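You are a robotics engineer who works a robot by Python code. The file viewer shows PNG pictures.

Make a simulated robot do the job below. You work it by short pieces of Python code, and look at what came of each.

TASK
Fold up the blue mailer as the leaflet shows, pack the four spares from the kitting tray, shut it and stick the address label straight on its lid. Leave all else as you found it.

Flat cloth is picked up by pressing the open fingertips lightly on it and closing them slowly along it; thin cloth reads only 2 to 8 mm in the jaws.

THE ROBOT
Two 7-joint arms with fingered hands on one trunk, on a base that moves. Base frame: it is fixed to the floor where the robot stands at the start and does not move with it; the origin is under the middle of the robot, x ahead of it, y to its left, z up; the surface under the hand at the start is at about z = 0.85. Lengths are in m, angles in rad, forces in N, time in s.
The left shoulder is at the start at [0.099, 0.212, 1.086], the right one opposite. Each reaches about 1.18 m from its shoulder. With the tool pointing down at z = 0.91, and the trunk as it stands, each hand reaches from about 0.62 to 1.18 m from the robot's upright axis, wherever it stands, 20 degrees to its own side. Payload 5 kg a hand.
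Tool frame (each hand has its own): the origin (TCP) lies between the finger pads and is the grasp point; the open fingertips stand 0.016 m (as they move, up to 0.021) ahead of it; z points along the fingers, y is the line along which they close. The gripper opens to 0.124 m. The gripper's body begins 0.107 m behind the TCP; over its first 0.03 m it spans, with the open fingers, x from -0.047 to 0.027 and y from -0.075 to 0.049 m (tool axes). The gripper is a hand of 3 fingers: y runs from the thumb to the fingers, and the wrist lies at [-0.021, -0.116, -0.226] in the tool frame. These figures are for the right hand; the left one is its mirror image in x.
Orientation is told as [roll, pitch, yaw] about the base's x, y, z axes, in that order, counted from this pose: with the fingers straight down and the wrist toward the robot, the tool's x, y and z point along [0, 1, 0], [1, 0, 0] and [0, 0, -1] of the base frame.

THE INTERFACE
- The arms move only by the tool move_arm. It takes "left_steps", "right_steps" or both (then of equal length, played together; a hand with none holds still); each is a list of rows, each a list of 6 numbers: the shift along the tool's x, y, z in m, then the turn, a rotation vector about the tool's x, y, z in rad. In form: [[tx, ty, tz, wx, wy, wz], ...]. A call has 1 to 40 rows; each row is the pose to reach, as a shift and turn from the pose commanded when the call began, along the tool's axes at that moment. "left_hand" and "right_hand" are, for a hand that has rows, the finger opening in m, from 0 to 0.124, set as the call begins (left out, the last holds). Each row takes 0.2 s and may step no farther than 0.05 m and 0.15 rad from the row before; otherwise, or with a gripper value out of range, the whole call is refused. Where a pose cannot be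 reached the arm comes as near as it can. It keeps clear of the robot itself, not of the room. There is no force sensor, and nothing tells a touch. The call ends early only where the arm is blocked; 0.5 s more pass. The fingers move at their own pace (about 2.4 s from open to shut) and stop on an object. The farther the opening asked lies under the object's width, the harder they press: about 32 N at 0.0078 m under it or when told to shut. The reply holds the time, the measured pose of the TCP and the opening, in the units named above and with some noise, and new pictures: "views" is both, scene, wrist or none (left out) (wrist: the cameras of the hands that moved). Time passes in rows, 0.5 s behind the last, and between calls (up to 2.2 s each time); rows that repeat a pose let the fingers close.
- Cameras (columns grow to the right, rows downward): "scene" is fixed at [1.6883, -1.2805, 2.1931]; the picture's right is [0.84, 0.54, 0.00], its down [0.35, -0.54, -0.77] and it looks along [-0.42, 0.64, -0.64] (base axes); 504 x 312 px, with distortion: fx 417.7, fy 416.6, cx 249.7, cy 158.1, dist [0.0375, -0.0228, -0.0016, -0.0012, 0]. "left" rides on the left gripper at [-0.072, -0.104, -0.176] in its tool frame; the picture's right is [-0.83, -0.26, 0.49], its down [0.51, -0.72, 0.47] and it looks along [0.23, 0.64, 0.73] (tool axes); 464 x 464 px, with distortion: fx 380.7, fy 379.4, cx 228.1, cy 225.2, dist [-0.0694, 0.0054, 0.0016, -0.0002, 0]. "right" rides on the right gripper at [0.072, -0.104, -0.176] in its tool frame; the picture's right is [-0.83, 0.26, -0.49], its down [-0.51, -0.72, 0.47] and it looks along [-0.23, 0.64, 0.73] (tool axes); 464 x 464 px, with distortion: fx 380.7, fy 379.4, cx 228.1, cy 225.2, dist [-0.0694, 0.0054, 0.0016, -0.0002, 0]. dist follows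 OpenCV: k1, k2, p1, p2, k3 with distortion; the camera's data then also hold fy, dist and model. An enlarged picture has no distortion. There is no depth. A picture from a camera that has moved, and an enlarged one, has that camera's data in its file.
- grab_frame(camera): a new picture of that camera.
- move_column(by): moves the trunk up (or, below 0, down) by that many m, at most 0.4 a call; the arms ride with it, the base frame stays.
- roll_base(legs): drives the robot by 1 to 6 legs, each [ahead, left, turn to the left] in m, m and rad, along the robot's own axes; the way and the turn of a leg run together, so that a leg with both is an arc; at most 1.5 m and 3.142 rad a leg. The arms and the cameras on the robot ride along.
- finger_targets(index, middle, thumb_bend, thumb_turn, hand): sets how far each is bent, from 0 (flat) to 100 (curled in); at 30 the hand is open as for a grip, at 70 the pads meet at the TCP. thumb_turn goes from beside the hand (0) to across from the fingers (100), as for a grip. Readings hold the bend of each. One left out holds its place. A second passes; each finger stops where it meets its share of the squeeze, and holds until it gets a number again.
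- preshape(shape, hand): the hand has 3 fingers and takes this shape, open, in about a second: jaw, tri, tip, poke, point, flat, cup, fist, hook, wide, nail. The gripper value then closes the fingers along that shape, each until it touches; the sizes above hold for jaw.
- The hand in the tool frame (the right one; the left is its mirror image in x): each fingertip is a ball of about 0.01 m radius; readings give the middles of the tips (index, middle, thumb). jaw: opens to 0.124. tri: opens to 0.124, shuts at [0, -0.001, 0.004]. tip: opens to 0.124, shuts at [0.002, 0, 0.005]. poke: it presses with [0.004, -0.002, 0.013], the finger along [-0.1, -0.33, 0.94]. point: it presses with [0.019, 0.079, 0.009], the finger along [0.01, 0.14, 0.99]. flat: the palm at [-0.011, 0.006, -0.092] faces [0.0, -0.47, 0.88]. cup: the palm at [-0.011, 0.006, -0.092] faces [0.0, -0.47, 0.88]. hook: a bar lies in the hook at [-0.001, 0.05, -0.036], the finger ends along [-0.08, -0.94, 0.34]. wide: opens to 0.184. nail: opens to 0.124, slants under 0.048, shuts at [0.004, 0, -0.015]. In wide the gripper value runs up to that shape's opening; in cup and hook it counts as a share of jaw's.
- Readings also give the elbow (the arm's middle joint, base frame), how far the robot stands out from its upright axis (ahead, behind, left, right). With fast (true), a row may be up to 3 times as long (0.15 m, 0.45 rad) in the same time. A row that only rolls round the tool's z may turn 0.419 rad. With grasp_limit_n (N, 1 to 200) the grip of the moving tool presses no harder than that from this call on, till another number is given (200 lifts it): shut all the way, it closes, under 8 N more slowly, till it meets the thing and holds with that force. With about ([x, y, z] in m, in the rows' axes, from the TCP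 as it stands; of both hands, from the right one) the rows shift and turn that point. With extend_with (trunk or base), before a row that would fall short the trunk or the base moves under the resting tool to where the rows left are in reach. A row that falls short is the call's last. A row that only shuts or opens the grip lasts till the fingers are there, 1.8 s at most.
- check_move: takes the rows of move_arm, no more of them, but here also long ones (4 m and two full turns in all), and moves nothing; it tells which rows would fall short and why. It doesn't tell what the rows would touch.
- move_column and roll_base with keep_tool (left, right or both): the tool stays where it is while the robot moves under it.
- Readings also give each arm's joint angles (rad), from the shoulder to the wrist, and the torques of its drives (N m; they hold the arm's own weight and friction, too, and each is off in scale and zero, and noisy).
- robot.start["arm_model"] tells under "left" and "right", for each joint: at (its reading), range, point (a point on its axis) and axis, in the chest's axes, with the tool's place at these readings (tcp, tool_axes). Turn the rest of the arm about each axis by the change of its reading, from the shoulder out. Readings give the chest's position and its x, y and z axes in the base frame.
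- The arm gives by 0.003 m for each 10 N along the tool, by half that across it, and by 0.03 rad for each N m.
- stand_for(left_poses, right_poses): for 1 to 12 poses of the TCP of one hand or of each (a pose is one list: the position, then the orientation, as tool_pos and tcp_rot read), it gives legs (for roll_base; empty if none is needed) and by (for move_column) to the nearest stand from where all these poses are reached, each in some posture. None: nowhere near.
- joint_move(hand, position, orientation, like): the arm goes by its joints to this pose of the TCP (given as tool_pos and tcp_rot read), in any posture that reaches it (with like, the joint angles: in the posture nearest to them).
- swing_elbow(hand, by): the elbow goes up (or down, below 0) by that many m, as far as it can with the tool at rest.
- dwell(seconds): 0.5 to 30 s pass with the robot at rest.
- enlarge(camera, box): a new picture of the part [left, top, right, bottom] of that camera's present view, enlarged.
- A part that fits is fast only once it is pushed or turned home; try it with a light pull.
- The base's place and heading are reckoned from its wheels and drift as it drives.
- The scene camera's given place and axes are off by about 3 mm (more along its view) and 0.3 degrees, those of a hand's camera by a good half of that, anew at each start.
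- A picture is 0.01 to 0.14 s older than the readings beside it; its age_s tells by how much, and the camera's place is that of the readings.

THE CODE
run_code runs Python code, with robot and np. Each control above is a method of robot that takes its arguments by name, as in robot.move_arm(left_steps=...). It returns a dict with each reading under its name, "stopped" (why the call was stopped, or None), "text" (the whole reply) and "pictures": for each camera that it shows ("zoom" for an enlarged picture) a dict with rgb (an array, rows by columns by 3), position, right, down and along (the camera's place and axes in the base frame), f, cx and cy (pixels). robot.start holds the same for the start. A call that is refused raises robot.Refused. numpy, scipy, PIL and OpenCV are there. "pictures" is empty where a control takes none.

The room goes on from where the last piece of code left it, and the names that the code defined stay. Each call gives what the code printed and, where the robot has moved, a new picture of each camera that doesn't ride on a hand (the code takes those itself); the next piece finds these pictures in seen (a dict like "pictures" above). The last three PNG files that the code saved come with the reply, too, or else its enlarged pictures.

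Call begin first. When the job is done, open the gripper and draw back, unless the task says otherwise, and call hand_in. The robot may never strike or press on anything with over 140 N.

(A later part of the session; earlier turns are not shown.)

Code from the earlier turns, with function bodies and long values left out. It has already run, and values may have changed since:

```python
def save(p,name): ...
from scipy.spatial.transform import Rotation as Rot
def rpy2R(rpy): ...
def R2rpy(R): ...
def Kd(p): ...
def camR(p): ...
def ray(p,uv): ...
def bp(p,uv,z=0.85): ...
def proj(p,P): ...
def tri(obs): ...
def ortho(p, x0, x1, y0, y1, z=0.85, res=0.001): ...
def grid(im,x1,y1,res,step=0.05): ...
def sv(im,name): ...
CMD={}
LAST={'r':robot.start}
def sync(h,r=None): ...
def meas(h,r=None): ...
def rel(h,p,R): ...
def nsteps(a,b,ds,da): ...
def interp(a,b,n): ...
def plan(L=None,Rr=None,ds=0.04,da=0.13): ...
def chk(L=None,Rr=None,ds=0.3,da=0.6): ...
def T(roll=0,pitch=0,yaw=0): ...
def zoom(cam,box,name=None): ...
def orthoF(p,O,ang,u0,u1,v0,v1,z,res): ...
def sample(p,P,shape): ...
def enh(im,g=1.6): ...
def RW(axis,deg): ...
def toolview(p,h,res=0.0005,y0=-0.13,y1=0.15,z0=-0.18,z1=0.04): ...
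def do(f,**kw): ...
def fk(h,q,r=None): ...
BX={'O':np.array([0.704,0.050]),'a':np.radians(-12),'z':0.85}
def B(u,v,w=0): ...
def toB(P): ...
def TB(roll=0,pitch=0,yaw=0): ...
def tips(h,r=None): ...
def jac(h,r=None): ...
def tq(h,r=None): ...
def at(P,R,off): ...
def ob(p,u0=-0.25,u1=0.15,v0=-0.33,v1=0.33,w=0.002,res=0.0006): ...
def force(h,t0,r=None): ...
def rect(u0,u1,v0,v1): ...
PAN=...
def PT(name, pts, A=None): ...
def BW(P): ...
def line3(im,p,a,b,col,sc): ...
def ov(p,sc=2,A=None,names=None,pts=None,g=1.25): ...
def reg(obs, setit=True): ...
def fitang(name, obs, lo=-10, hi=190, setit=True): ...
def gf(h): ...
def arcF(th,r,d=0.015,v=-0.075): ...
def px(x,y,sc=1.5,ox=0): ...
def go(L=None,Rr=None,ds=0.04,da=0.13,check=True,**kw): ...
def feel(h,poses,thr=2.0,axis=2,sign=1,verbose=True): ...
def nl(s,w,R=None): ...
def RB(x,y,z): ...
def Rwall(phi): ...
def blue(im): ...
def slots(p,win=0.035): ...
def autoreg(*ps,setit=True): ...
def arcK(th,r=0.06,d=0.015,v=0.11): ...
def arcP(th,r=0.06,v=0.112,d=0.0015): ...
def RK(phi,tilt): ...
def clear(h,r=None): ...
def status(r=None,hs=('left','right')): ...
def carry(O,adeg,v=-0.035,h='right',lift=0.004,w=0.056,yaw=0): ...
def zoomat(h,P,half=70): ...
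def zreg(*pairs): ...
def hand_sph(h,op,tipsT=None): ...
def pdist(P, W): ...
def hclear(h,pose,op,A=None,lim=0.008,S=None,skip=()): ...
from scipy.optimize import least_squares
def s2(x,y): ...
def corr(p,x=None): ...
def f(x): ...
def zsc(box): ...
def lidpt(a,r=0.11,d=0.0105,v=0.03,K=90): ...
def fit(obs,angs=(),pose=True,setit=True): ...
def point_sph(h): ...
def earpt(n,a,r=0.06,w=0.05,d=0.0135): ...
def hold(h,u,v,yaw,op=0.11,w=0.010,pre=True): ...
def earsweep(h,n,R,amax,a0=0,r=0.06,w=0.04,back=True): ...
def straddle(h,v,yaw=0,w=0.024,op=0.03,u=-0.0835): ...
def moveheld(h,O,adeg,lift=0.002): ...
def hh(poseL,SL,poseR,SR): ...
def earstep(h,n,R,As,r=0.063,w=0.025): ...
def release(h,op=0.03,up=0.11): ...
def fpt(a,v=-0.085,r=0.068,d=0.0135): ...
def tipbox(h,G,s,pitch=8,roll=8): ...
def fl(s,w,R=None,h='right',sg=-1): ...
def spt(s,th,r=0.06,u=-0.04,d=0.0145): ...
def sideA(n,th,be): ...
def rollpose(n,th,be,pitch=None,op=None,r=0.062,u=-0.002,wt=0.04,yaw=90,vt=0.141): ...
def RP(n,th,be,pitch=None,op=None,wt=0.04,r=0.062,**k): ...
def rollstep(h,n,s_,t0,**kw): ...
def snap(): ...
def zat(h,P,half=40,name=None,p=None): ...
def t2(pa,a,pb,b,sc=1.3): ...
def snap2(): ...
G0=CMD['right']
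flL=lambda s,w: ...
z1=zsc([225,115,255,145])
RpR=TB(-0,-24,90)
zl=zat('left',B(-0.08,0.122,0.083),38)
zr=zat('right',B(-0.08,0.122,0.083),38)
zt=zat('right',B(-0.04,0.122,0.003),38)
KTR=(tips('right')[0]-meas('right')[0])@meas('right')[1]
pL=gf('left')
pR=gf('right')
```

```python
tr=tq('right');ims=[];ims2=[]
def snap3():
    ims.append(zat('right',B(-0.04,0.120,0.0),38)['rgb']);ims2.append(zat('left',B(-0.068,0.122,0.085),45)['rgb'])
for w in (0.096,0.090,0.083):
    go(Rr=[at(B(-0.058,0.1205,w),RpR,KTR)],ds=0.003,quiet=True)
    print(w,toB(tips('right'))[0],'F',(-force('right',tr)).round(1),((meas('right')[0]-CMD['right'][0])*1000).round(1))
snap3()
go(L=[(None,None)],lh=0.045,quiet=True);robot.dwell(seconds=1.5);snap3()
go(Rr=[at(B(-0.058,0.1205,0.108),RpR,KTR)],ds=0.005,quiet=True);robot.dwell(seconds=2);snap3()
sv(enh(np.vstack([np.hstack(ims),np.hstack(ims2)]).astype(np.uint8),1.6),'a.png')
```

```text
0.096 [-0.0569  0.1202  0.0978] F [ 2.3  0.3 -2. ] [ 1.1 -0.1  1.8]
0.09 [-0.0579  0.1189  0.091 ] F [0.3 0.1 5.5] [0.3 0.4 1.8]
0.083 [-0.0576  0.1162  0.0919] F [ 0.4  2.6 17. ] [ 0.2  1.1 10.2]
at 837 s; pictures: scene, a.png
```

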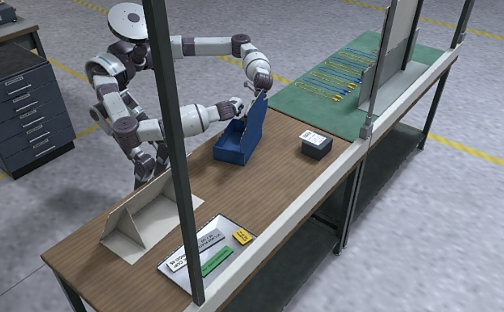

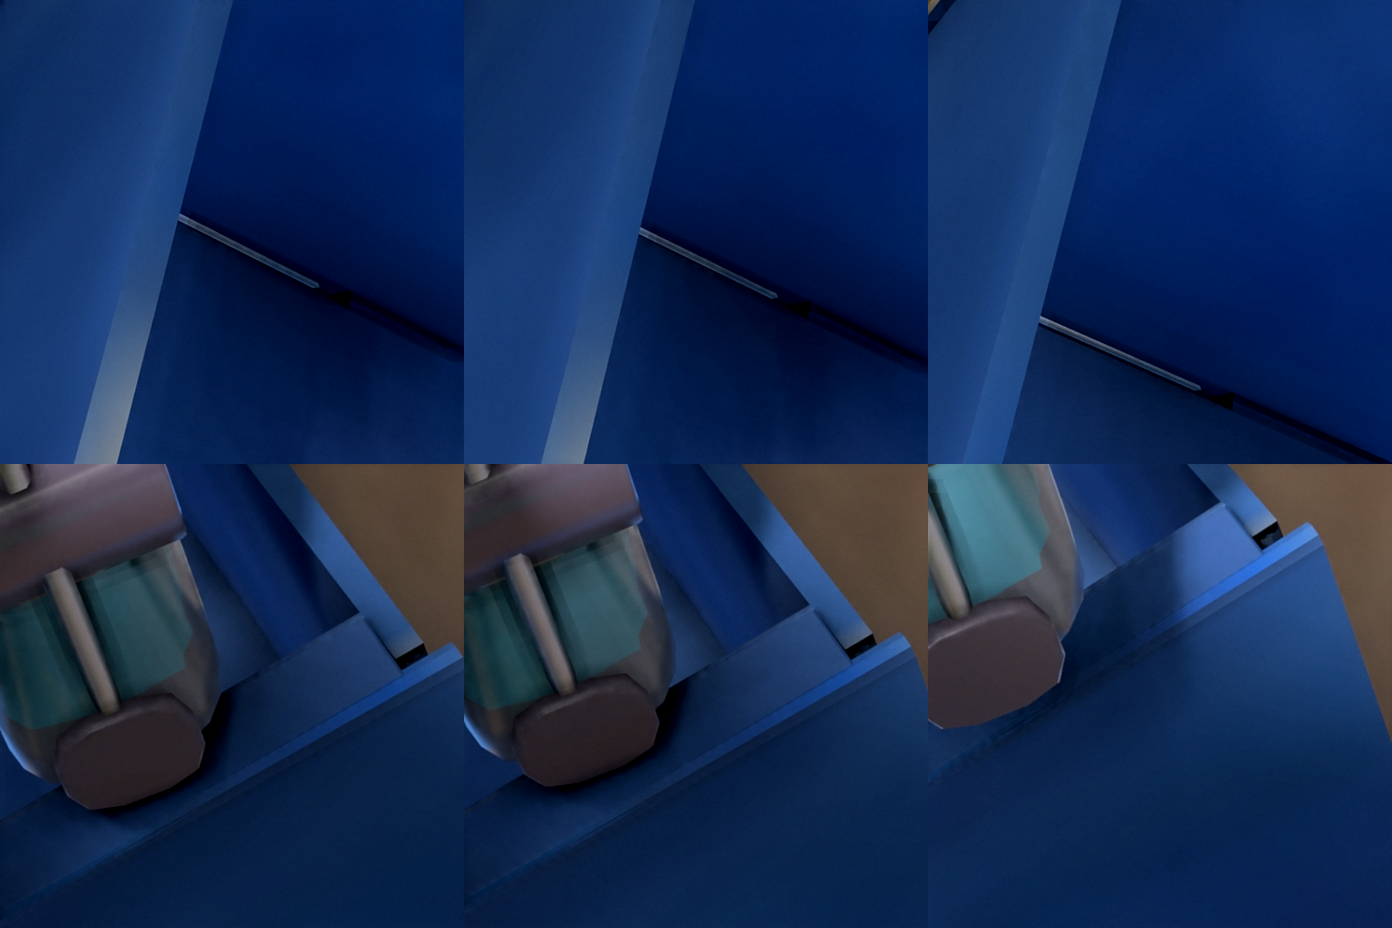

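```python
go(Rr=[at(B(-0.058,0.06,0.16),RpR,KTR),(B(-0.02,-0.06,0.15),TB(0,-10,85))],ds=0.025,quiet=True)
go(L=[(B(0.01,0.119,0.07),None),(B(-0.01,0.119,0.15),None)],ds=0.015,quiet=True)
do('preshape',shape='jaw',hand='right')
go(L=[(B(-0.0,0.10,0.13),TB(0,-10,-85))],Rr=[(B(0.0,-0.10,0.13),TB(0,-10,85))],lh=0.11,rh=0.11,ds=0.02)
robot.dwell(seconds=1)
pL=gf('left');pR=gf('right');sv(np.hstack([ov(p,2) for p in(pL,pR)]),'b.png')
zl=zat('left',B(0,-0.122,0.003),62);zr=zat('right',B(0,0.122,0.003),62)
sv(np.hstack([ov(z,2,names=[],g=1.6) for z in (zl,zr)]),'a.png')
```

```text
left pos [0.701  0.2137 0.977 ] rpy [ 0.002 -0.171 -1.271] open 0.1081 err [ 1.7912  0.8852 -3.    ] ang 0.005 q [2.22, 0.771, -1.478, 1.613, 1.981, -0.955, -0.529] elb [0.3597, 0.6711, 1.1225]
right pos [0.7409 0.0163 0.9792] rpy [ 0.004 -0.18   1.692] open 0.0459 err [ 0.1088 -0.8852 -0.8   ] ang 0.007 q [2.189, 0.67, -1.421, 1.22, 2.274, -1.368, -1.164] elb [0.387, -0.3341, 1.1205]
  clearance (table,stand) [('left', 0.227, 0.565), ('right', 0.218, 0.085)]
at 851 s; pictures: scene, b.png, a.png
```

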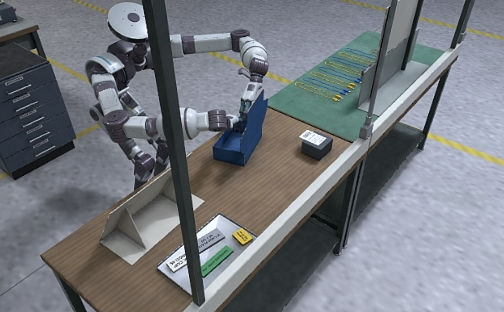

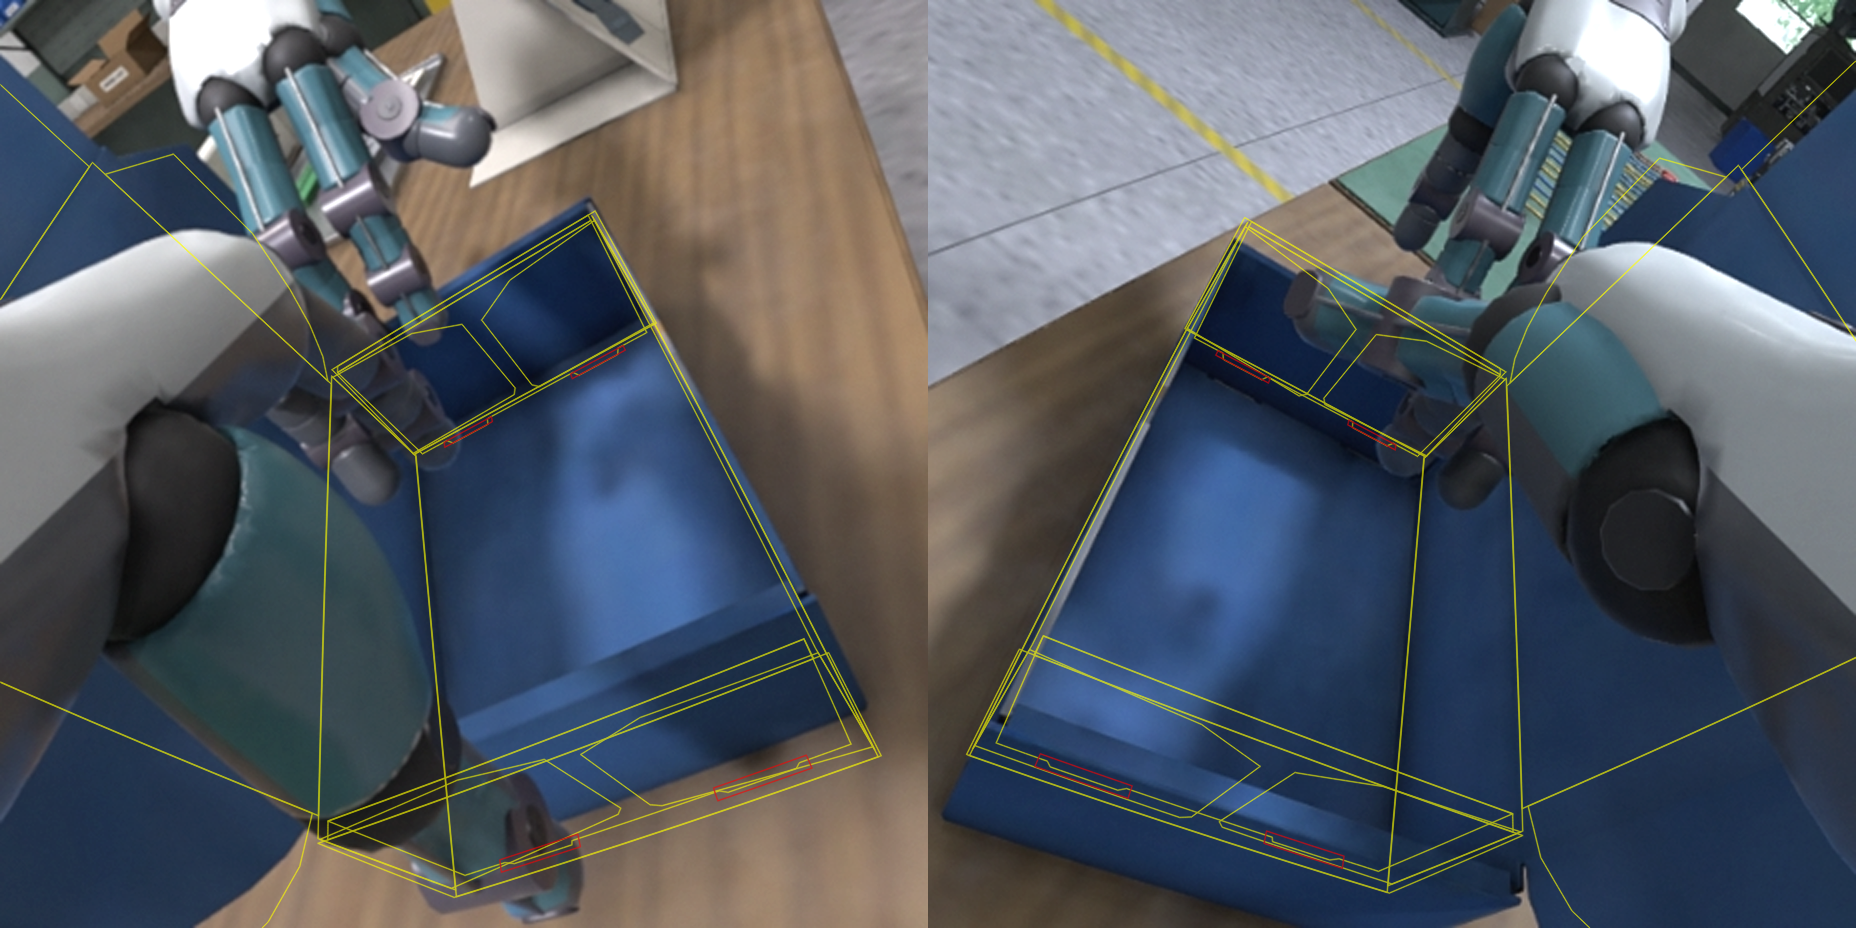

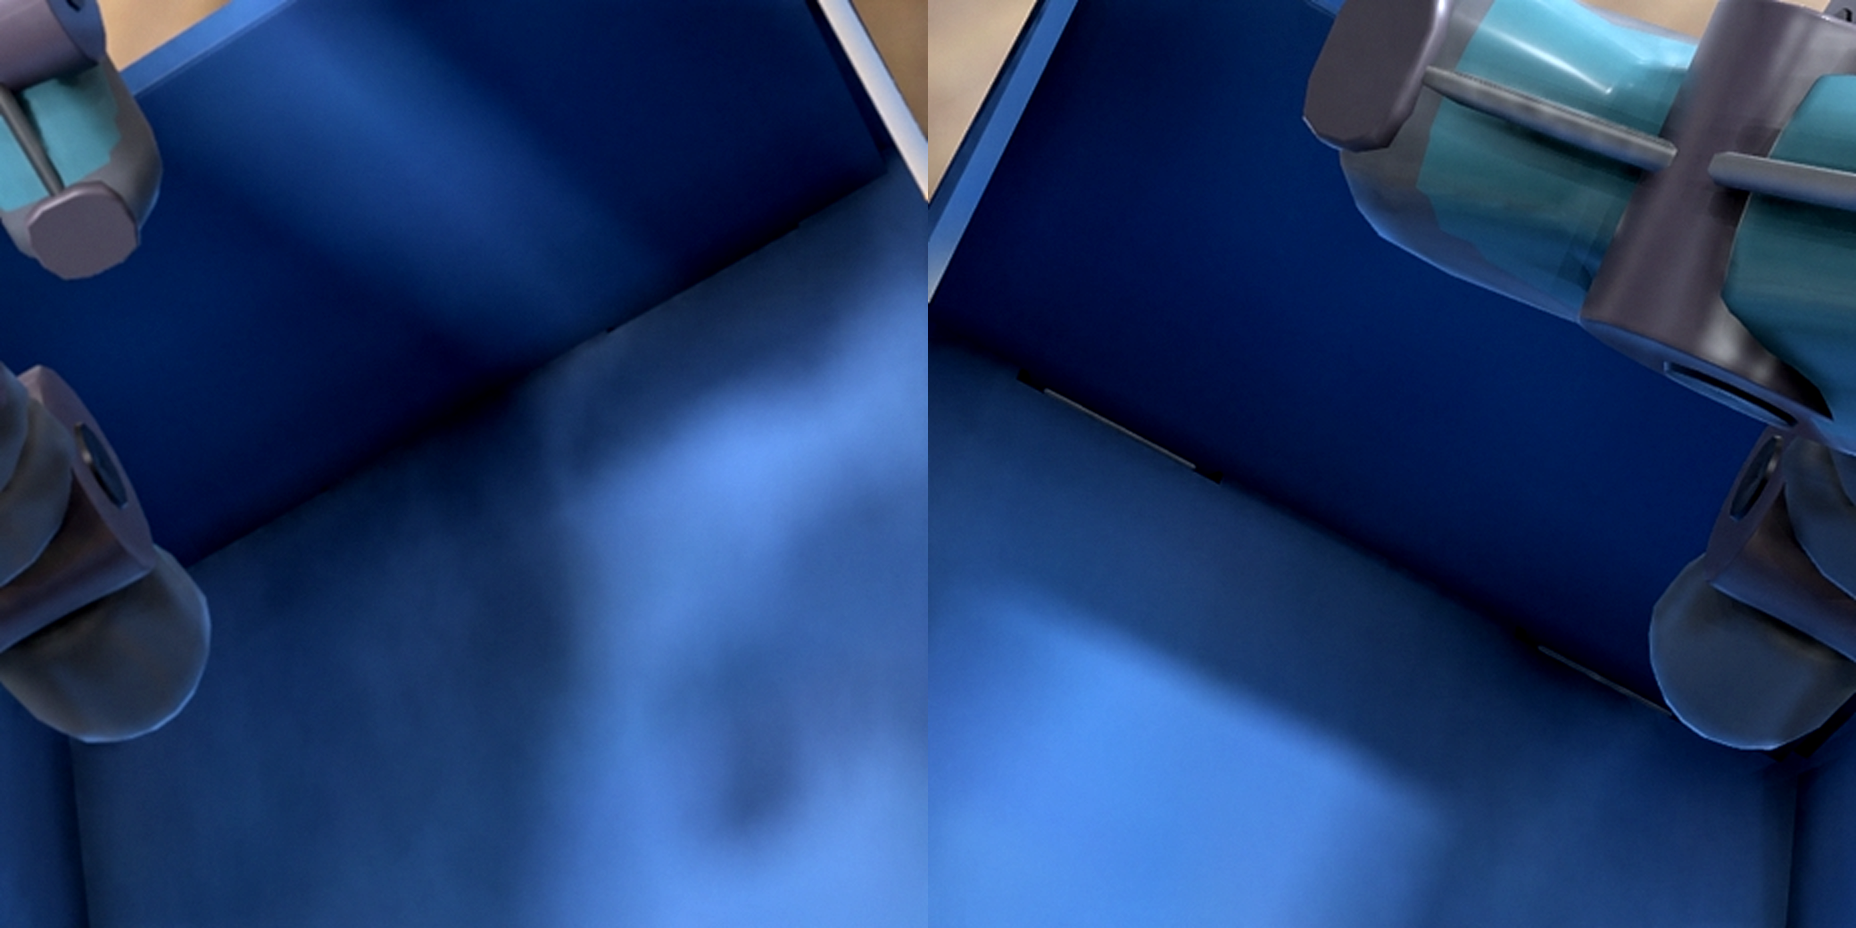

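```python
r=do('dwell',seconds=1);print(r['right_bend'],r['left_bend'],r['right_opening'])
go(Rr=[(B(-0.03,-0.10,0.17),TB(0,-10,75))],ds=0.02,quiet=True)
r=do('preshape',shape='jaw',hand='right');print(r['right_bend'],r['right_opening']);print(r['text'][:1200])
r=do('dwell',seconds=2);print(r['right_bend'],r['right_opening'])
```

```text
[35.0, 35.0, 0.0, 0.0] [35.0, 35.0, 35.0, 98.0] 0.0469
[31.0, 30.0, 0.0, 0.0] 0.0521
t: 856.6
left_tool_pos: [0.7012, 0.2136, 0.9766]
left_tcp_rot: [0.002, -0.171, -1.271]
left_opening: 0.1091
left_shape: jaw
left_bend: [35.0, 35.0, 35.0, 98.0]
left_fingertips: [[-0.0086, 0.0635, 0.0058], [0.0145, 0.0645, 0.0047], [0.0016, -0.0669, 0.0032]]
left_joint angles: [2.229, 0.771, -1.489, 1.614, 1.988, -0.949, -0.531]
left_joint torques: [42.43, -4.12, 20.39, -2.18, 0.82, 1.32, 0.11]
left_elbow: [0.3583, 0.6706, 1.1311]
right_tool_pos: [0.712, 0.0116, 1.0176]
right_tcp_rot: [0.005, -0.173, 1.515]
right_opening: 0.0521
right_shape: jaw
right_bend: [31.0, 30.0, 0.0, 0.0]
right_fingertips: [[0.0086, 0.0709, 0.0046], [-0.0156, 0.0715, 0.0048], [0.0559, 0.0484, -0.0435]]
right_joint angles: [2.264, 0.782, -1.459, 1.415, 2.244, -1.222, -0.934]
right_joint torques: [46.82, 0.42, 16.49, -4.26, 1.39, 1.08, -0.16]
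right_elbow: [0.3575, -0.3726, 1.1442]
trunk travel left (down, up): [-0.299, 0.265]
robot x, y, heading: [-0.1013, 0.1489, -0.004]
stands out: [0.889, 0.294, 0.604, 0.608]
chest position: [-0.0239, 0.149, 1.1197]
chest axes: [[0.8186, 0.0017, -0.5743], [-0.002, 1.0, 0.0], [0.5743, 0.0012, 0.8186]]
[31.0, 30.0, 0.0, 0.0] 0.0521
at 859 s; pictures: scene
```

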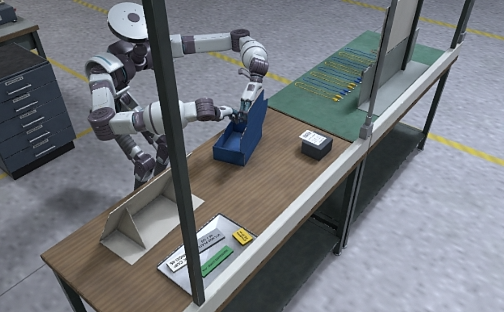

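```python
r=do('finger_targets',thumb_bend=30,thumb_turn=100,hand='right');print(r['right_bend'],r['right_fingertips'],r['stopped'])
r=do('dwell',seconds=1.5);print(r['right_bend'],r['right_fingertips'])
pL=gf('left');pR=gf('right');z1=zsc([205,92,255,132])
sv(np.hstack([ov(p,1.5,names=[]) for p in(pL,pR)]),'b.png');sv(ov(z1,2,names=[]),'a.png')
```

```text
[31.0, 30.0, 32.0, 55.0] [[0.0086, 0.0709, 0.0046], [-0.0156, 0.0715, 0.0048], [0.0711, -0.0312, -0.0078]] None
[31.0, 30.0, 32.0, 97.0] [[0.0086, 0.0709, 0.0046], [-0.0156, 0.0715, 0.0048], [0.0003, -0.0715, 0.0018]]
at 864 s; pictures: scene, b.png, a.png
```

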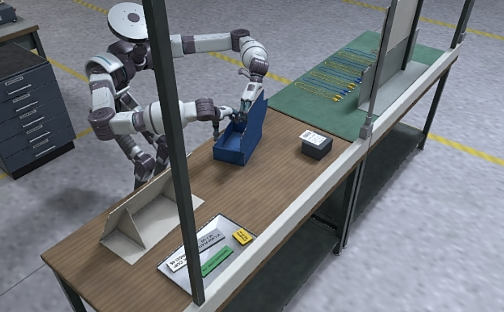

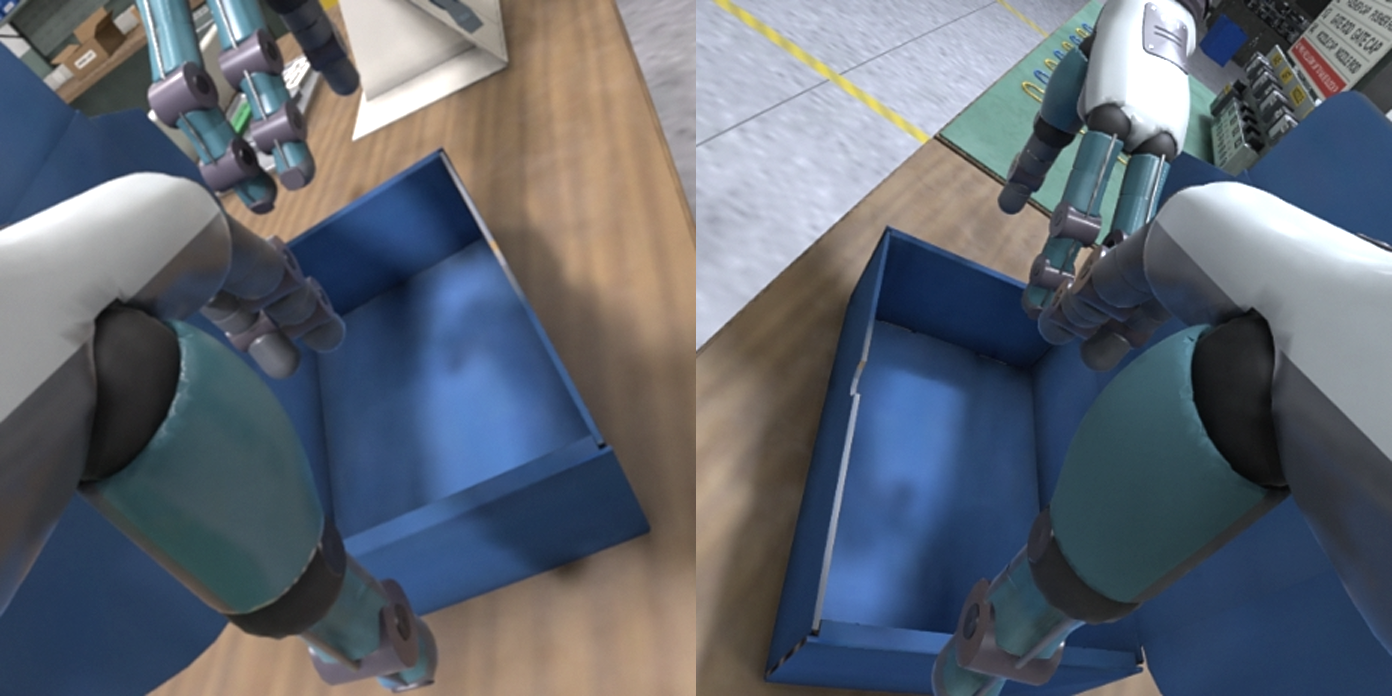

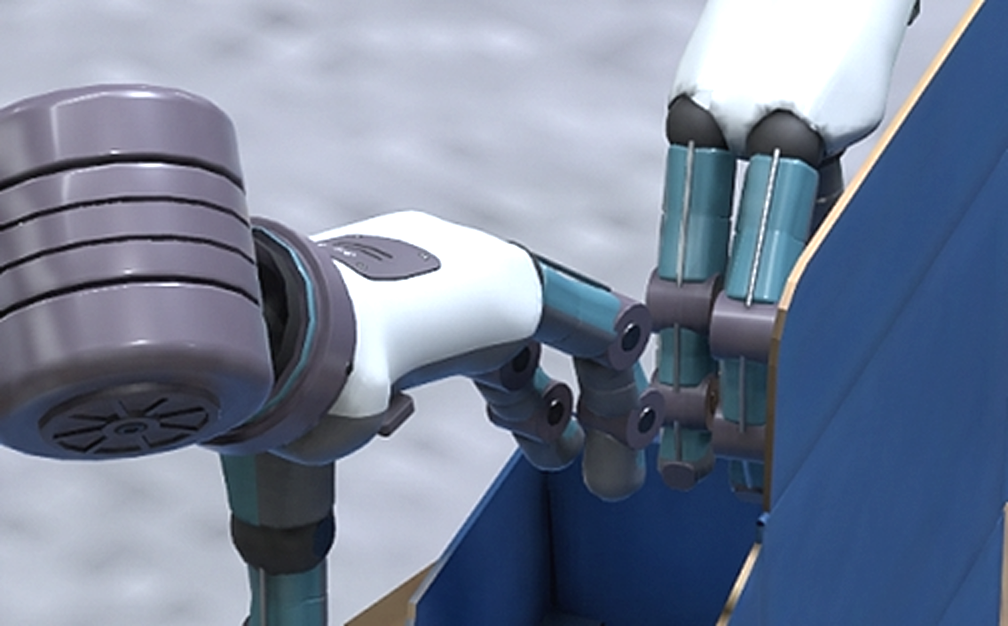

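```python
go(L=[(B(-0.04,0.16,0.16),TB(0,-10,-70))],ds=0.02,quiet=True)
for op in (0.06,0.005,0.1):
    go(Rr=[(None,None)],rh=op,quiet=True);r=do('dwell',seconds=1.5);print(op,r['right_bend'],r['right_opening'],r['right_shape'])
r=do('preshape',shape='jaw',hand='right');r=do('dwell',seconds=1);print(r['right_bend'],r['right_opening'])
go(Rr=[(None,None)],rh=0.005,quiet=True);go(L=[(None,None)],lh=0.005,quiet=True);r=do('dwell',seconds=1.5);print(r['right_bend'],r['right_opening'])
pL=gf('left');pR=gf('right')
sv(np.hstack([ov(p,2,names=[]) for p in(pL,pR)]),'b.png')
```

```text
0.06 [51.0, 51.0, 51.0, 100.0] 0.0601 jaw
0.005 [69.0, 68.0, 69.0, 100.0] 0.0045 jaw
0.1 [38.0, 38.0, 38.0, 99.0] 0.0998 jaw
[31.0, 30.0, 30.0, 97.0] 0.1217
[69.0, 69.0, 68.0, 100.0] 0.0061
at 885 s; pictures: scene, b.png
```

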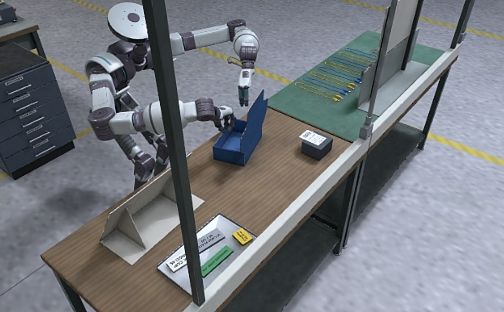

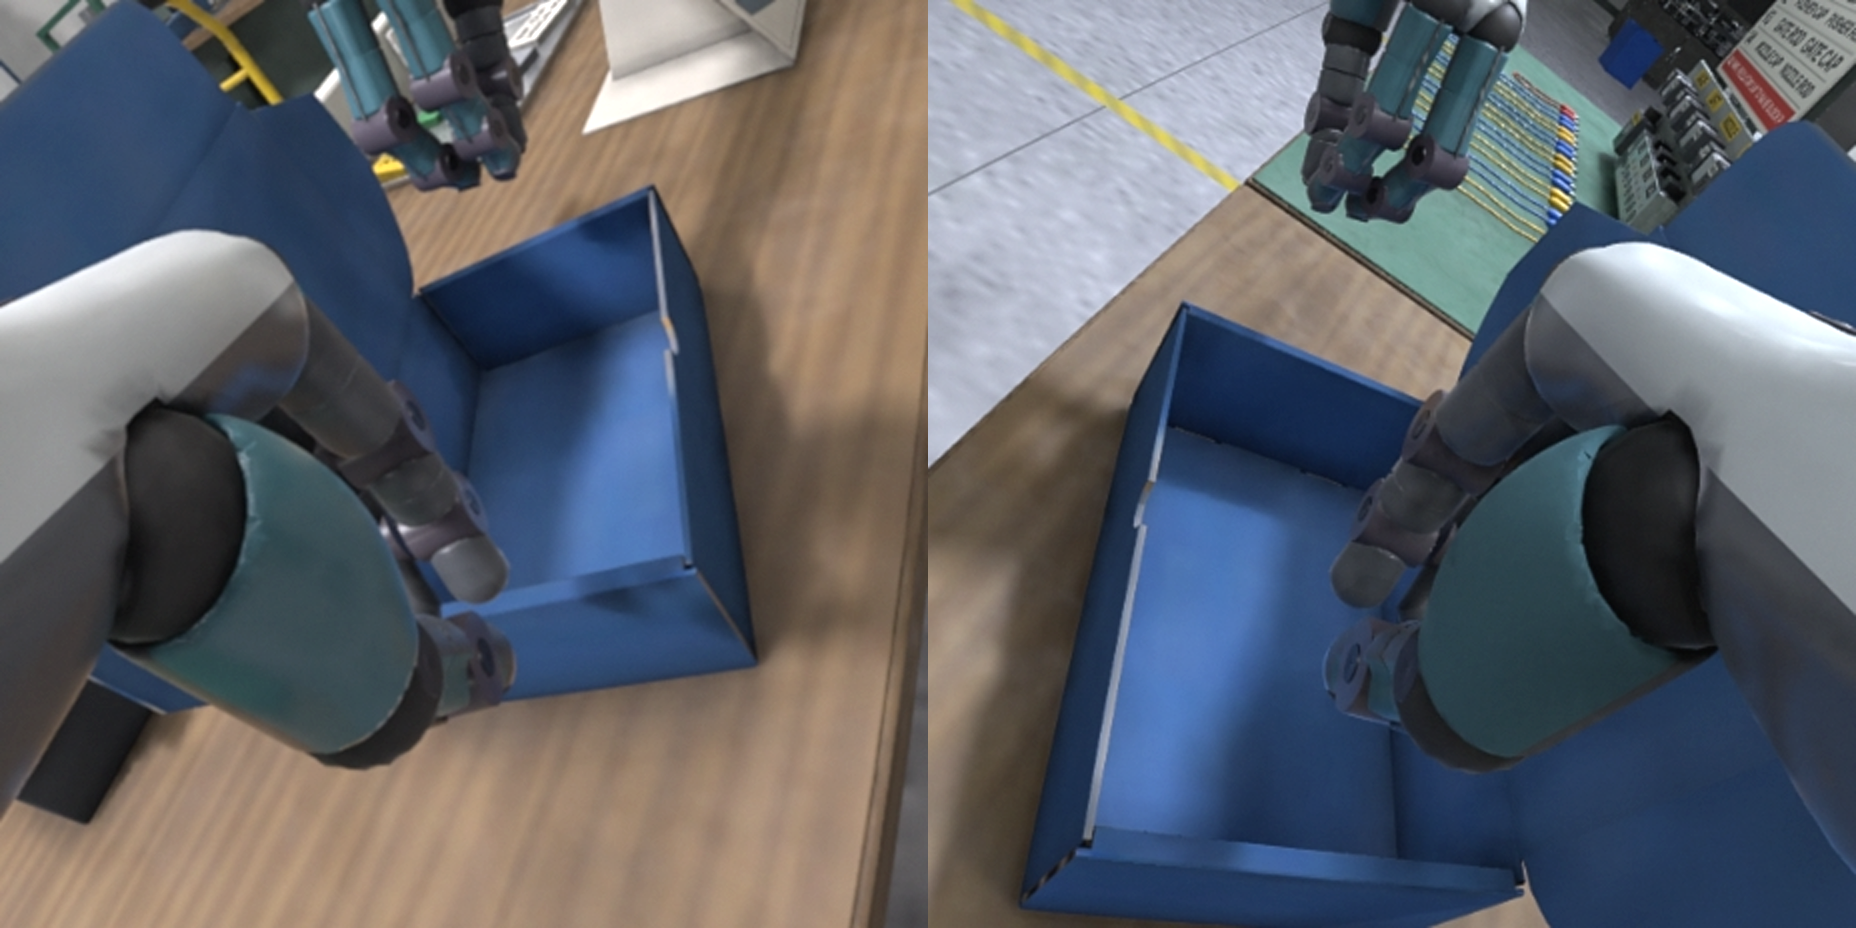

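```python
def fitc(obs,free=False):
    old=dict(BX)
    def f(x):
        BX['O']=x[:2];BX['a']=x[2];e=[]
        for p,uv,(su,sv_,top) in obs:
            hw,hh_=(x[3],x[4]) if free else (0.1285,0.0825)
            P=B(su*0.083,sv_*(hw if top else hw+0.001),hh_ if top else 0.002);o,v=ray(p,uv);d=P-o;e+=list(d-v*(d@v))
        return e
    s=least_squares(f,[*old['O'],old['a'],0.1285,0.0825],x_scale=.01)
    BX['O']=s.x[:2].copy();BX['a']=s.x[2]
    print('O',s.x[:2],'a %.2f'%np.degrees(s.x[2]),s.x[3:],'res',(np.linalg.norm(np.reshape(s.fun,(-1,3)),axis=1)*1000).round(1))
q=lambda x,y,ox=0:((x-ox+.5)/2-.5,(y+.5)/2-.5)
obs=[(pL,q(653,185),(-1,-1,1)),(pL,q(417,291),(1,-1,1)),(pL,q(697,568),(-1,1,1)),(pL,q(756,665),(-1,1,0)),
(pR,q(1185,303,928),(-1,1,1)),(pR,q(1078,848,928),(-1,-1,1)),(pR,q(1522,893,928),(1,-1,1)),(pR,q(1021,905,928),(-1,-1,0))]
fitc(obs,True)
sv(np.hstack([ov(p,2) for p in(pL,pR)]),'b.png')
z=zsc([140,195,275,300]);sv(ov(z,2.5,names=[]),'a.png')
```

```text
O [0.7228 0.0962] a 12.62 [0.1289 0.0811] res [1.7 0.3 2.4 1.8 3.2 1.1 1.2 1.5]
at 885 s; pictures: b.png, a.png
```

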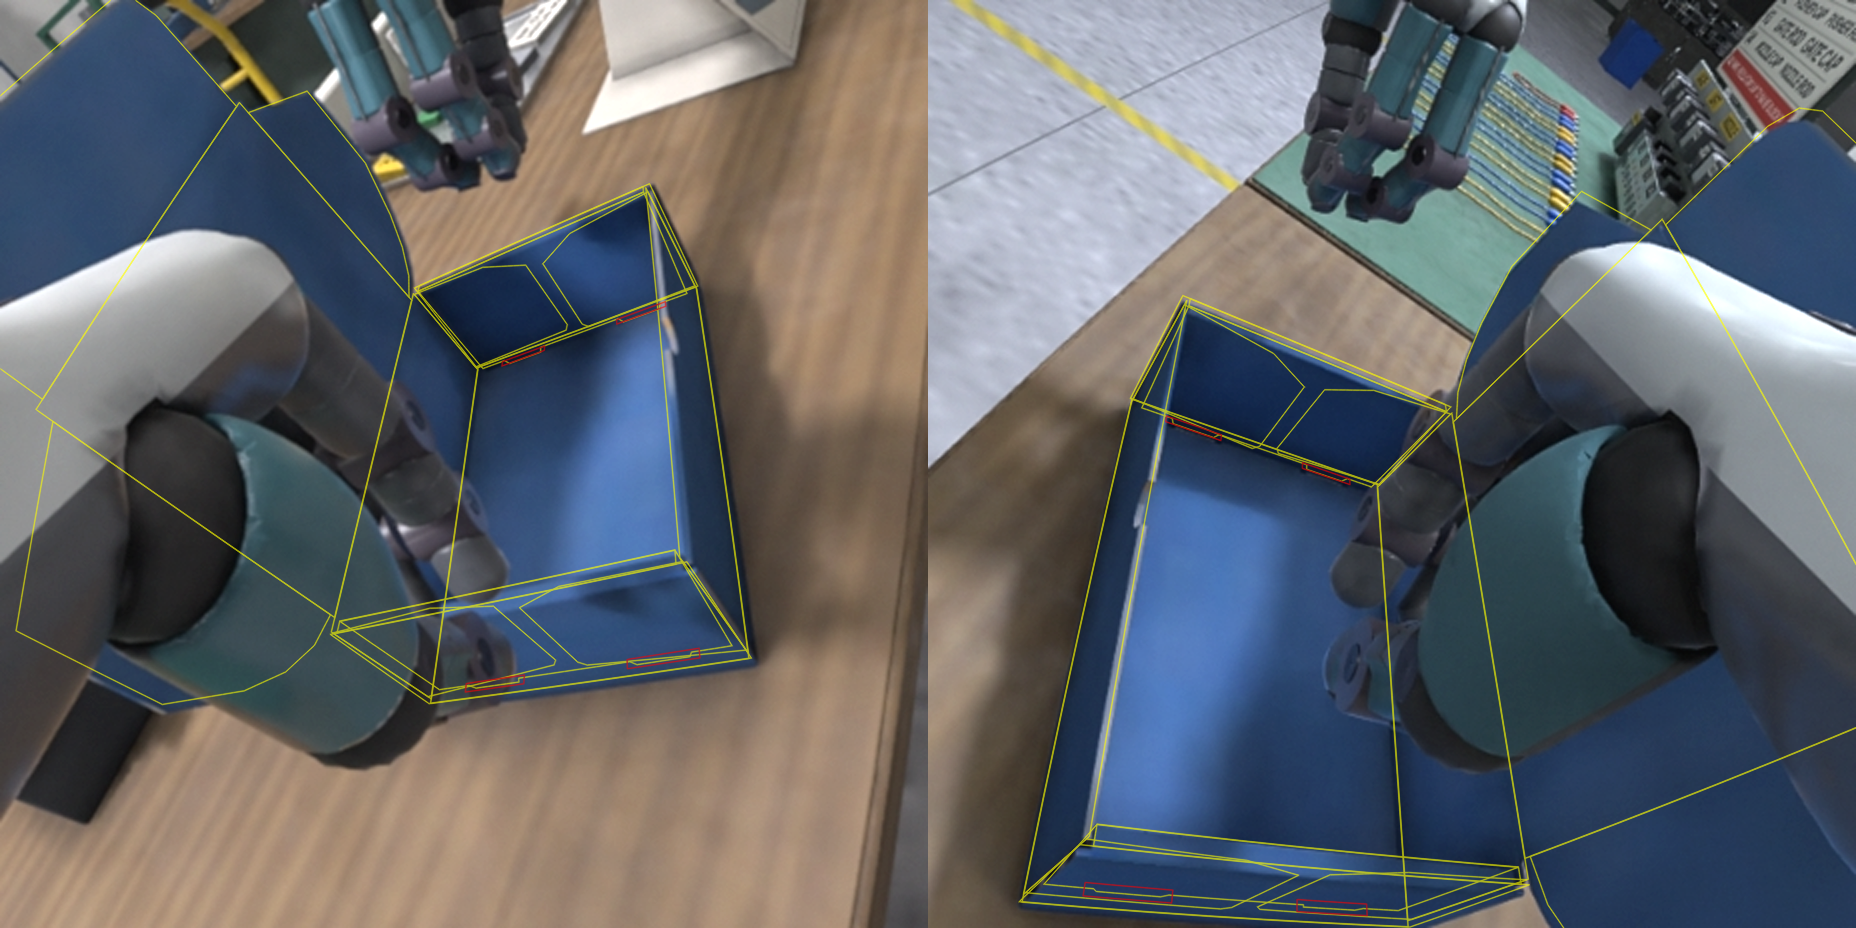

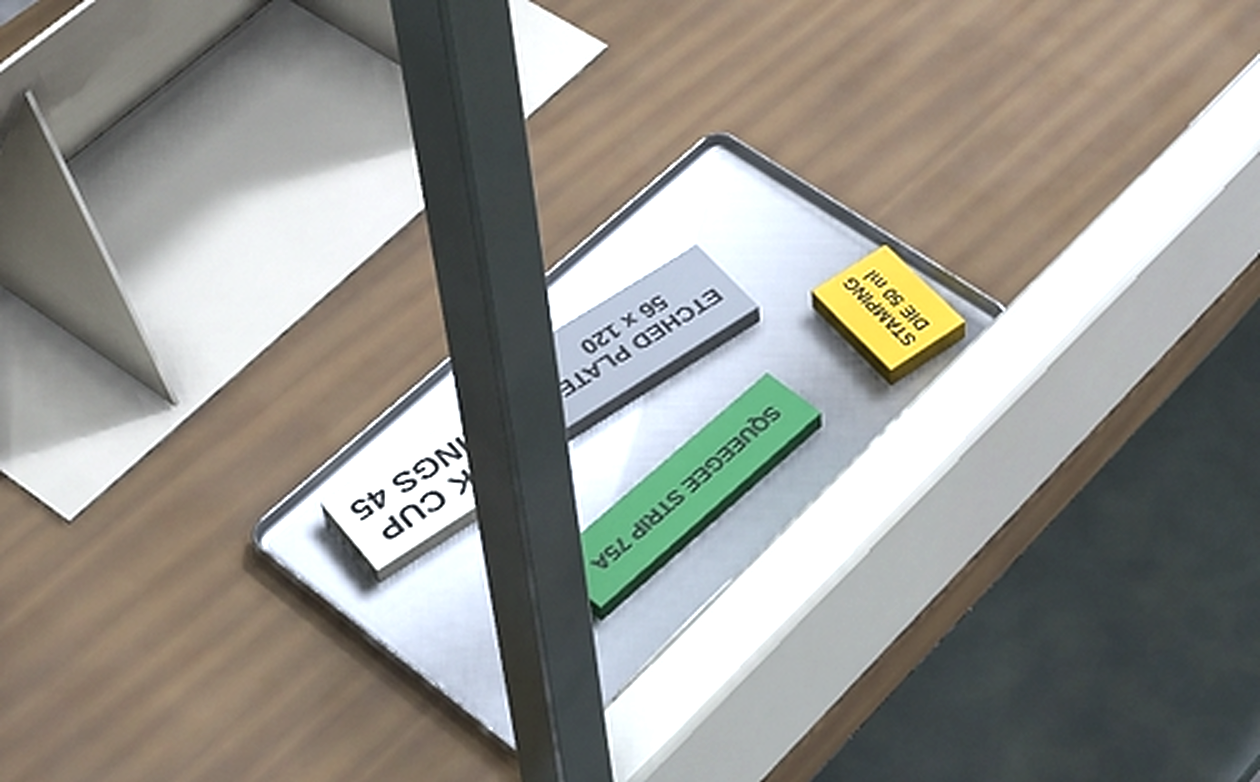

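```python
AM=robot.start['arm_model']
for h in('right',):
    m=AM[h];print({k:v for k,v in m.items()})
q25=lambda x,y:((x+.5)/2.5-.5,(y+.5)/2.5-.5)
for n,zz,pts in[('yellow',.875,[(886,245),(966,322),(893,371),(812,291)]),('grey',.868,[(697,245),(759,308),(556,333),(569,430)]),('green',.868,[(768,373),(822,414),(603,609),(587,527)]),('white',.875,[(323,505),(379,569),(474,510),(440,390)]),('tray',.865,[(717,128),(245,535),(1003,310)])]:
    print(n,[bp(z,q25(*p_),zz)[:2].round(3).tolist() for p_ in pts])
for n,a,b in[('yellow',(893,371),(893,383)),('grey',(759,308),(759,320)),('green',(822,414),(822,426)),('white',(379,569),(380,583))]:
    P=bp(z,q25(*b),0.853);print(n,min(np.arange(.853,.9,.001),key=lambda h_:np.linalg.norm(proj(z,np.array([[P[0],P[1],h_]]))[0]-q25(*a)))-.853)
```

```text
{'at': [2.3185, 0.61348, -1.09851, 1.79699, -1.96245, 1.79612, -2.10522], 'range': [[-1.15192, 2.96706], [-0.40143, 2.56563], [-2.56563, 2.56563], [0.03491, 2.51327], [-2.86234, 2.86234], [-2.00713, 2.00713], [-3.00197, 3.00197]], 'point': [[0.02, -0.128, 0.0], [0.02, -0.2117, 0.0], [0.106, -0.2944, 0.0798], [0.3092, -0.461, 0.2905], [0.3209, -0.3568, 0.3918], [0.3, -0.1049, 0.5539], [0.3526, -0.1049, 0.538]], 'axis': [[0.0, -1.0, 0.0], [0.68, 0.0, -0.7332], [0.5995, -0.5757, 0.556], [-0.7976, -0.3719, 0.4749], [-0.0695, 0.8387, 0.5401], [-0.2493, 0.5096, -0.8235], [0.957, -0.0003, -0.29]], 'slides': [False, False, False, False, False, False, False], 'tcp': [0.5265, -0.0837, 0.4401], 'tool_axes': [[0.0004, 1.0, 0.0002], [0.8075, -0.0005, 0.5898], [0.5898, -0.0001, -0.8075]]}
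yellow [[1.046, -0.36], [1.112, -0.381], [1.097, -0.43], [1.03, -0.409]]
grey [[0.955, -0.412], [1.009, -0.429], [0.927, -0.503], [0.973, -0.549]]
green [[1.039, -0.462], [1.078, -0.469], [1.055, -0.626], [1.018, -0.592]]
white [[0.901, -0.658], [0.95, -0.672], [0.967, -0.619], [0.904, -0.57]]
tray [[0.91, -0.333], [0.874, -0.689], [1.12, -0.356]]
yellow 0.010000000000000009
grey 0.010000000000000009
green 0.010000000000000009
white 0.01200000000000001
at 885 s; pictures: none, as the robot has not moved
```

```python
go(L=[(np.array([0.58,0.34,1.05]),T(0,-10,-35))],Rr=[(np.array([0.58,-0.04,1.05]),T(0,-10,35))],ds=0.03)
r=do('move_column',by=0.13);print(r['chest position'],r['chest axes'],r['stopped'])
r=do('move_column',by=0.13);print(r['text'])
sync('left');sync('right')
```

```text
left pos [0.581  0.341  1.0503] rpy [ 0.001 -0.177 -0.615] open 0.0063 err [1.  1.  0.3] ang 0.005 q [2.429, 1.176, -1.52, 2.142, 1.478, -0.991, 0.443] elb [0.2006, 0.788, 1.1665]
right pos [ 0.58   -0.0389  1.0504] rpy [ 0.002 -0.172  0.612] open 0.0062 err [0.  1.1 0.4] ang 0.004 q [2.489, 1.173, -1.587, 2.149, 1.482, -0.974, 0.466] elb [0.1998, -0.491, 1.1722]
  clearance (table,stand) [('left', 0.307, 0.709), ('right', 0.299, 0.269)]
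[-0.0469, 0.1483, 1.2442] [[0.8868, 0.002, -0.4621], [-0.0022, 1.0, 0.0001], [0.4621, 0.0009, 0.8868]] None
t: 892.0
left_tool_pos: [0.5823, 0.3403, 1.3049]
left_tcp_rot: [-0.002, -0.169, -0.612]
left_opening: 0.0063
left_shape: jaw
left_bend: [69.0, 69.0, 68.0, 100.0]
left_fingertips: [[-0.0073, 0.0119, 0.0058], [0.0155, 0.012, 0.0041], [-0.0003, -0.013, 0.0029]]
left_joint angles: [1.283, 0.869, -0.693, 1.923, 1.262, -1.374, 0.244]
left_joint torques: [37.09, 5.93, 16.59, 0.54, -0.17, 1.32, 0.2]
left_elbow: [0.2131, 0.7109, 1.2676]
right_tool_pos: [0.5822, -0.039, 1.3069]
right_tcp_rot: [0.003, -0.175, 0.61]
right_opening: 0.0062
right_shape: jaw
right_bend: [68.0, 69.0, 68.0, 100.0]
right_fingertips: [[0.0078, 0.0123, 0.0054], [-0.0161, 0.0121, 0.0036], [-0.0009, -0.0129, 0.0033]]
right_joint angles: [1.288, 0.878, -0.702, 1.93, 1.264, -1.361, 0.257]
right_joint torques: [37.41, 9.91, 13.1, -2.44, -0.02, 1.49, -0.21]
right_elbow: [0.2154, -0.4157, 1.2663]
trunk travel left (down, up): [-0.559, 0.005]
robot x, y, heading: [-0.1013, 0.1489, -0.004]
stands out: [0.749, 0.26, 0.66, 0.662]
chest position: [-0.1129, 0.1476, 1.3771]
chest axes: [[0.9901, 0.002, -0.1404], [-0.002, 1.0, 0.0001], [0.1404, 0.0002, 0.9901]]
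at 892 s; pictures: scene
```

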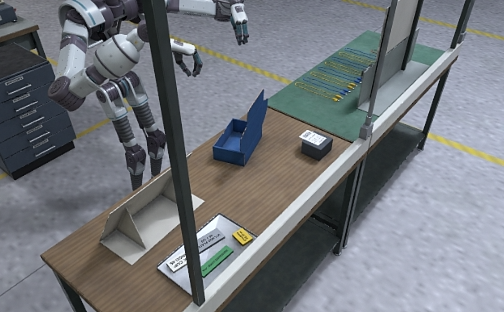

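```python
from scipy.optimize import minimize
def chestp(bx,by,bh,zc):
    dx=np.interp(zc,[1.12,1.244,1.377],[0.077,0.054,-0.012]);pt=np.interp(zc,[1.12,1.244,1.377],[35,27.5,8])
    C=RW([0,0,1],np.degrees(bh))@RW([0,1,0],pt)
    return {'chest axes':C.T,'chest position':np.array([bx+dx*np.cos(bh),by+dx*np.sin(bh),zc])}
STQ=np.array([[0.616,-0.293,0.85],[0.766,-0.293,1.115],[0.738,-0.712,1.115],[0.59,-0.712,0.85]])
def armsph(h,q,r):
    tcp,Rt,pts,axs=fk(h,q,r);sx=1 if h=='right' else -1
    P=[*np.linspace(pts[2],pts[3],6),*np.linspace(pts[3],pts[5],14)];rr=[0.065]*6+[0.062]*14
    P+=[pts[6]+axs[6]*t for t in(-0.03,0.0,0.04)];rr+=[0.055,0.05,0.045]
    P+=[pts[5]+axs[5]*t for t in(-0.035,0.035)];rr+=[0.05]*2
    P+=[tcp+Rt@np.array([sx*0.072,-0.104,-0.176]),tcp+Rt@np.array([0,-0.03,-0.13]),tcp+Rt@np.array([0,-0.06,-0.07])];rr+=[0.03,0.05,0.025]
    return np.array(P),np.array(rr),tcp,Rt
def obst(P,rr):
    d={'stand':(pdist(P,STQ)-rr).min(),'post':(np.hypot(P[:,0]-1.12,P[:,1]+0.70)-0.03-rr).min()}
    d['table']=(np.hypot(np.maximum(0.539+0.1*P[:,1]-P[:,0],0),np.maximum(P[:,2]-0.85,0))-rr).min()
    d['lid']=min((pdist(P,BW(PT(n,PAN[n][3])))-rr).min() for n in('lid','tuck','wL','wR'))
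    return d
def bestq(h,pose,base=None,q0=None,n=4,seed=0,bxmax=0.15):
    rng=np.random.default_rng(seed);lo,hi=np.array(AM[h]['range']).T;out=[]
    for k in range(n):
        x0=np.r_[(np.array(q0 if q0 is not None else [1.6,0.7,-1.4,1.2,1.5,-1.0,0.3])+rng.normal(0,0.4*(k>0),7)).clip(lo+.1,hi-.1),base if base is not None else [0.1,-0.2,0,1.33]]
        def con(x):
            tcp,Rt,_,_=fk(h,x[:7],chestp(*x[7:]));return np.r_[tcp-pose[0],0.2*Rot.from_matrix(Rt@pose[1].T).as_rotvec()]*10
        def cost(x):
            P,rr,_,_=armsph(h,x[:7],chestp(*x[7:]));d=np.array(list(obst(P,rr).values()));return np.log(np.exp(-d*100).sum())/10
        bd=[(a+.12,b-.12) for a,b in zip(lo,hi)]+([(b,b) for b in base] if base is not None else [(-0.1,bxmax),(-0.9,0.3),(-0.7,0.7),(1.12,1.377)])
        bd[3]=(0.35,bd[3][1])
        s=minimize(cost,x0,constraints={'type':'eq','fun':con},bounds=bd,method='SLSQP',options={'maxiter':60,'ftol':1e-4})
        if np.abs(con(s.x)).max()<0.02: out.append((s.fun,s.x))
    if not out:return None
    x=min(out,key=lambda t:t[0])[1];P,rr,_,_=armsph(h,x[:7],chestp(*x[7:]))
    return x,{k:round(float(v),3) for k,v in obst(P,rr).items()}
import time;t_=time.time()
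for nm,pos,yaw in[('white',(0.935,-0.62),-15),('white',(0.935,-0.62),75),('white',(0.935,-0.62),-105),('grey',(0.965,-0.475),-17)]:
  for h in('right','left'):
    o=bestq(h,(np.array([*pos,0.868]),T(0,0,yaw)),n=2)
    print(nm,yaw,h,None if o is None else (o[0].round(2).tolist(),o[1]),round(time.time()-t_))
```

```text
white -15 right ([2.19, -0.22, -2.45, 1.23, 1.36, -0.49, 1.39, 0.14, -0.34, -0.68, 1.29], {'stand': -0.031, 'post': 0.151, 'table': 0.063, 'lid': 0.425}) 2
white -15 left ([2.53, 0.13, -2.3, 1.47, 1.46, -0.53, 1.03, 0.07, -0.68, 0.23, 1.16], {'stand': -0.031, 'post': 0.151, 'table': 0.063, 'lid': 0.372}) 5
white 75 right ([2.62, 0.1, -2.27, 1.43, 2.69, -0.52, -0.81, 0.15, -0.73, -0.13, 1.12], {'stand': 0.092, 'post': 0.106, 'table': 0.063, 'lid': 0.535}) 6
white 75 left ([1.92, 1.32, -2.32, 1.77, 1.1, -1.51, 2.61, 0.15, -0.81, -0.7, 1.35], {'stand': 0.041, 'post': 0.088, 'table': 0.063, 'lid': 0.399}) 8
white -105 right ([2.5, 0.98, -2.45, 1.47, 1.4, -1.54, 2.39, 0.15, -0.09, 0.12, 1.21], {'stand': 0.011, 'post': 0.124, 'table': 0.063, 'lid': 0.366}) 9
white -105 left ([2.02, 0.12, -1.43, 0.76, 1.87, -1.1, -0.84, 0.15, -0.08, -0.48, 1.16], {'stand': 0.014, 'post': 0.116, 'table': 0.063, 'lid': 0.057}) 11
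grey -17 right ([2.32, -0.19, -2.45, 1.39, 1.33, -0.81, 1.91, 0.15, -0.52, -0.19, 1.27], {'stand': 0.004, 'post': 0.217, 'table': 0.063, 'lid': 0.279}) 14
grey -17 left ([2.3, -0.15, -2.41, 1.13, 1.95, -0.35, 0.46, 0.09, -0.61, 0.46, 1.24], {'stand': -0.024, 'post': 0.217, 'table': 0.063, 'lid': 0.274}) 16
at 892 s; pictures: none, as the robot has not moved
```

```python
r=do('roll_base',legs=[[0.0,-0.6,0.0],[0.16,0,0]]);print(r['robot x, y, heading'],r['stopped'],r['stands out'])
sync('left');sync('right');status()
pL=gf('left');pR=gf('right')
sv(np.hstack([ov(p,2,names=[]) for p in(pL,pR)]),'b.png')
```

```text
[0.051, -0.4449, 0.002] None [0.748, 0.26, 0.659, 0.662]
left pos [ 0.735  -0.2519  1.3085] rpy [ 0.    -0.17  -0.609] open 0.0063 err [0. 0. 0.] ang 0.000 q [1.286, 0.869, -0.693, 1.923, 1.262, -1.375, 0.244] elb [0.365, 0.1186, 1.2652]
right pos [ 0.7353 -0.6304  1.3086] rpy [ 0.005 -0.175  0.613] open 0.0062 err [0. 0. 0.] ang 0.000 q [1.292, 0.876, -0.702, 1.929, 1.269, -1.367, 0.257] elb [0.3662, -1.0074, 1.2718]
  clearance (table,stand) [('left', 0.39, 0.334), ('right', 0.359, 0.307)]
at 899 s; pictures: scene, b.png
```

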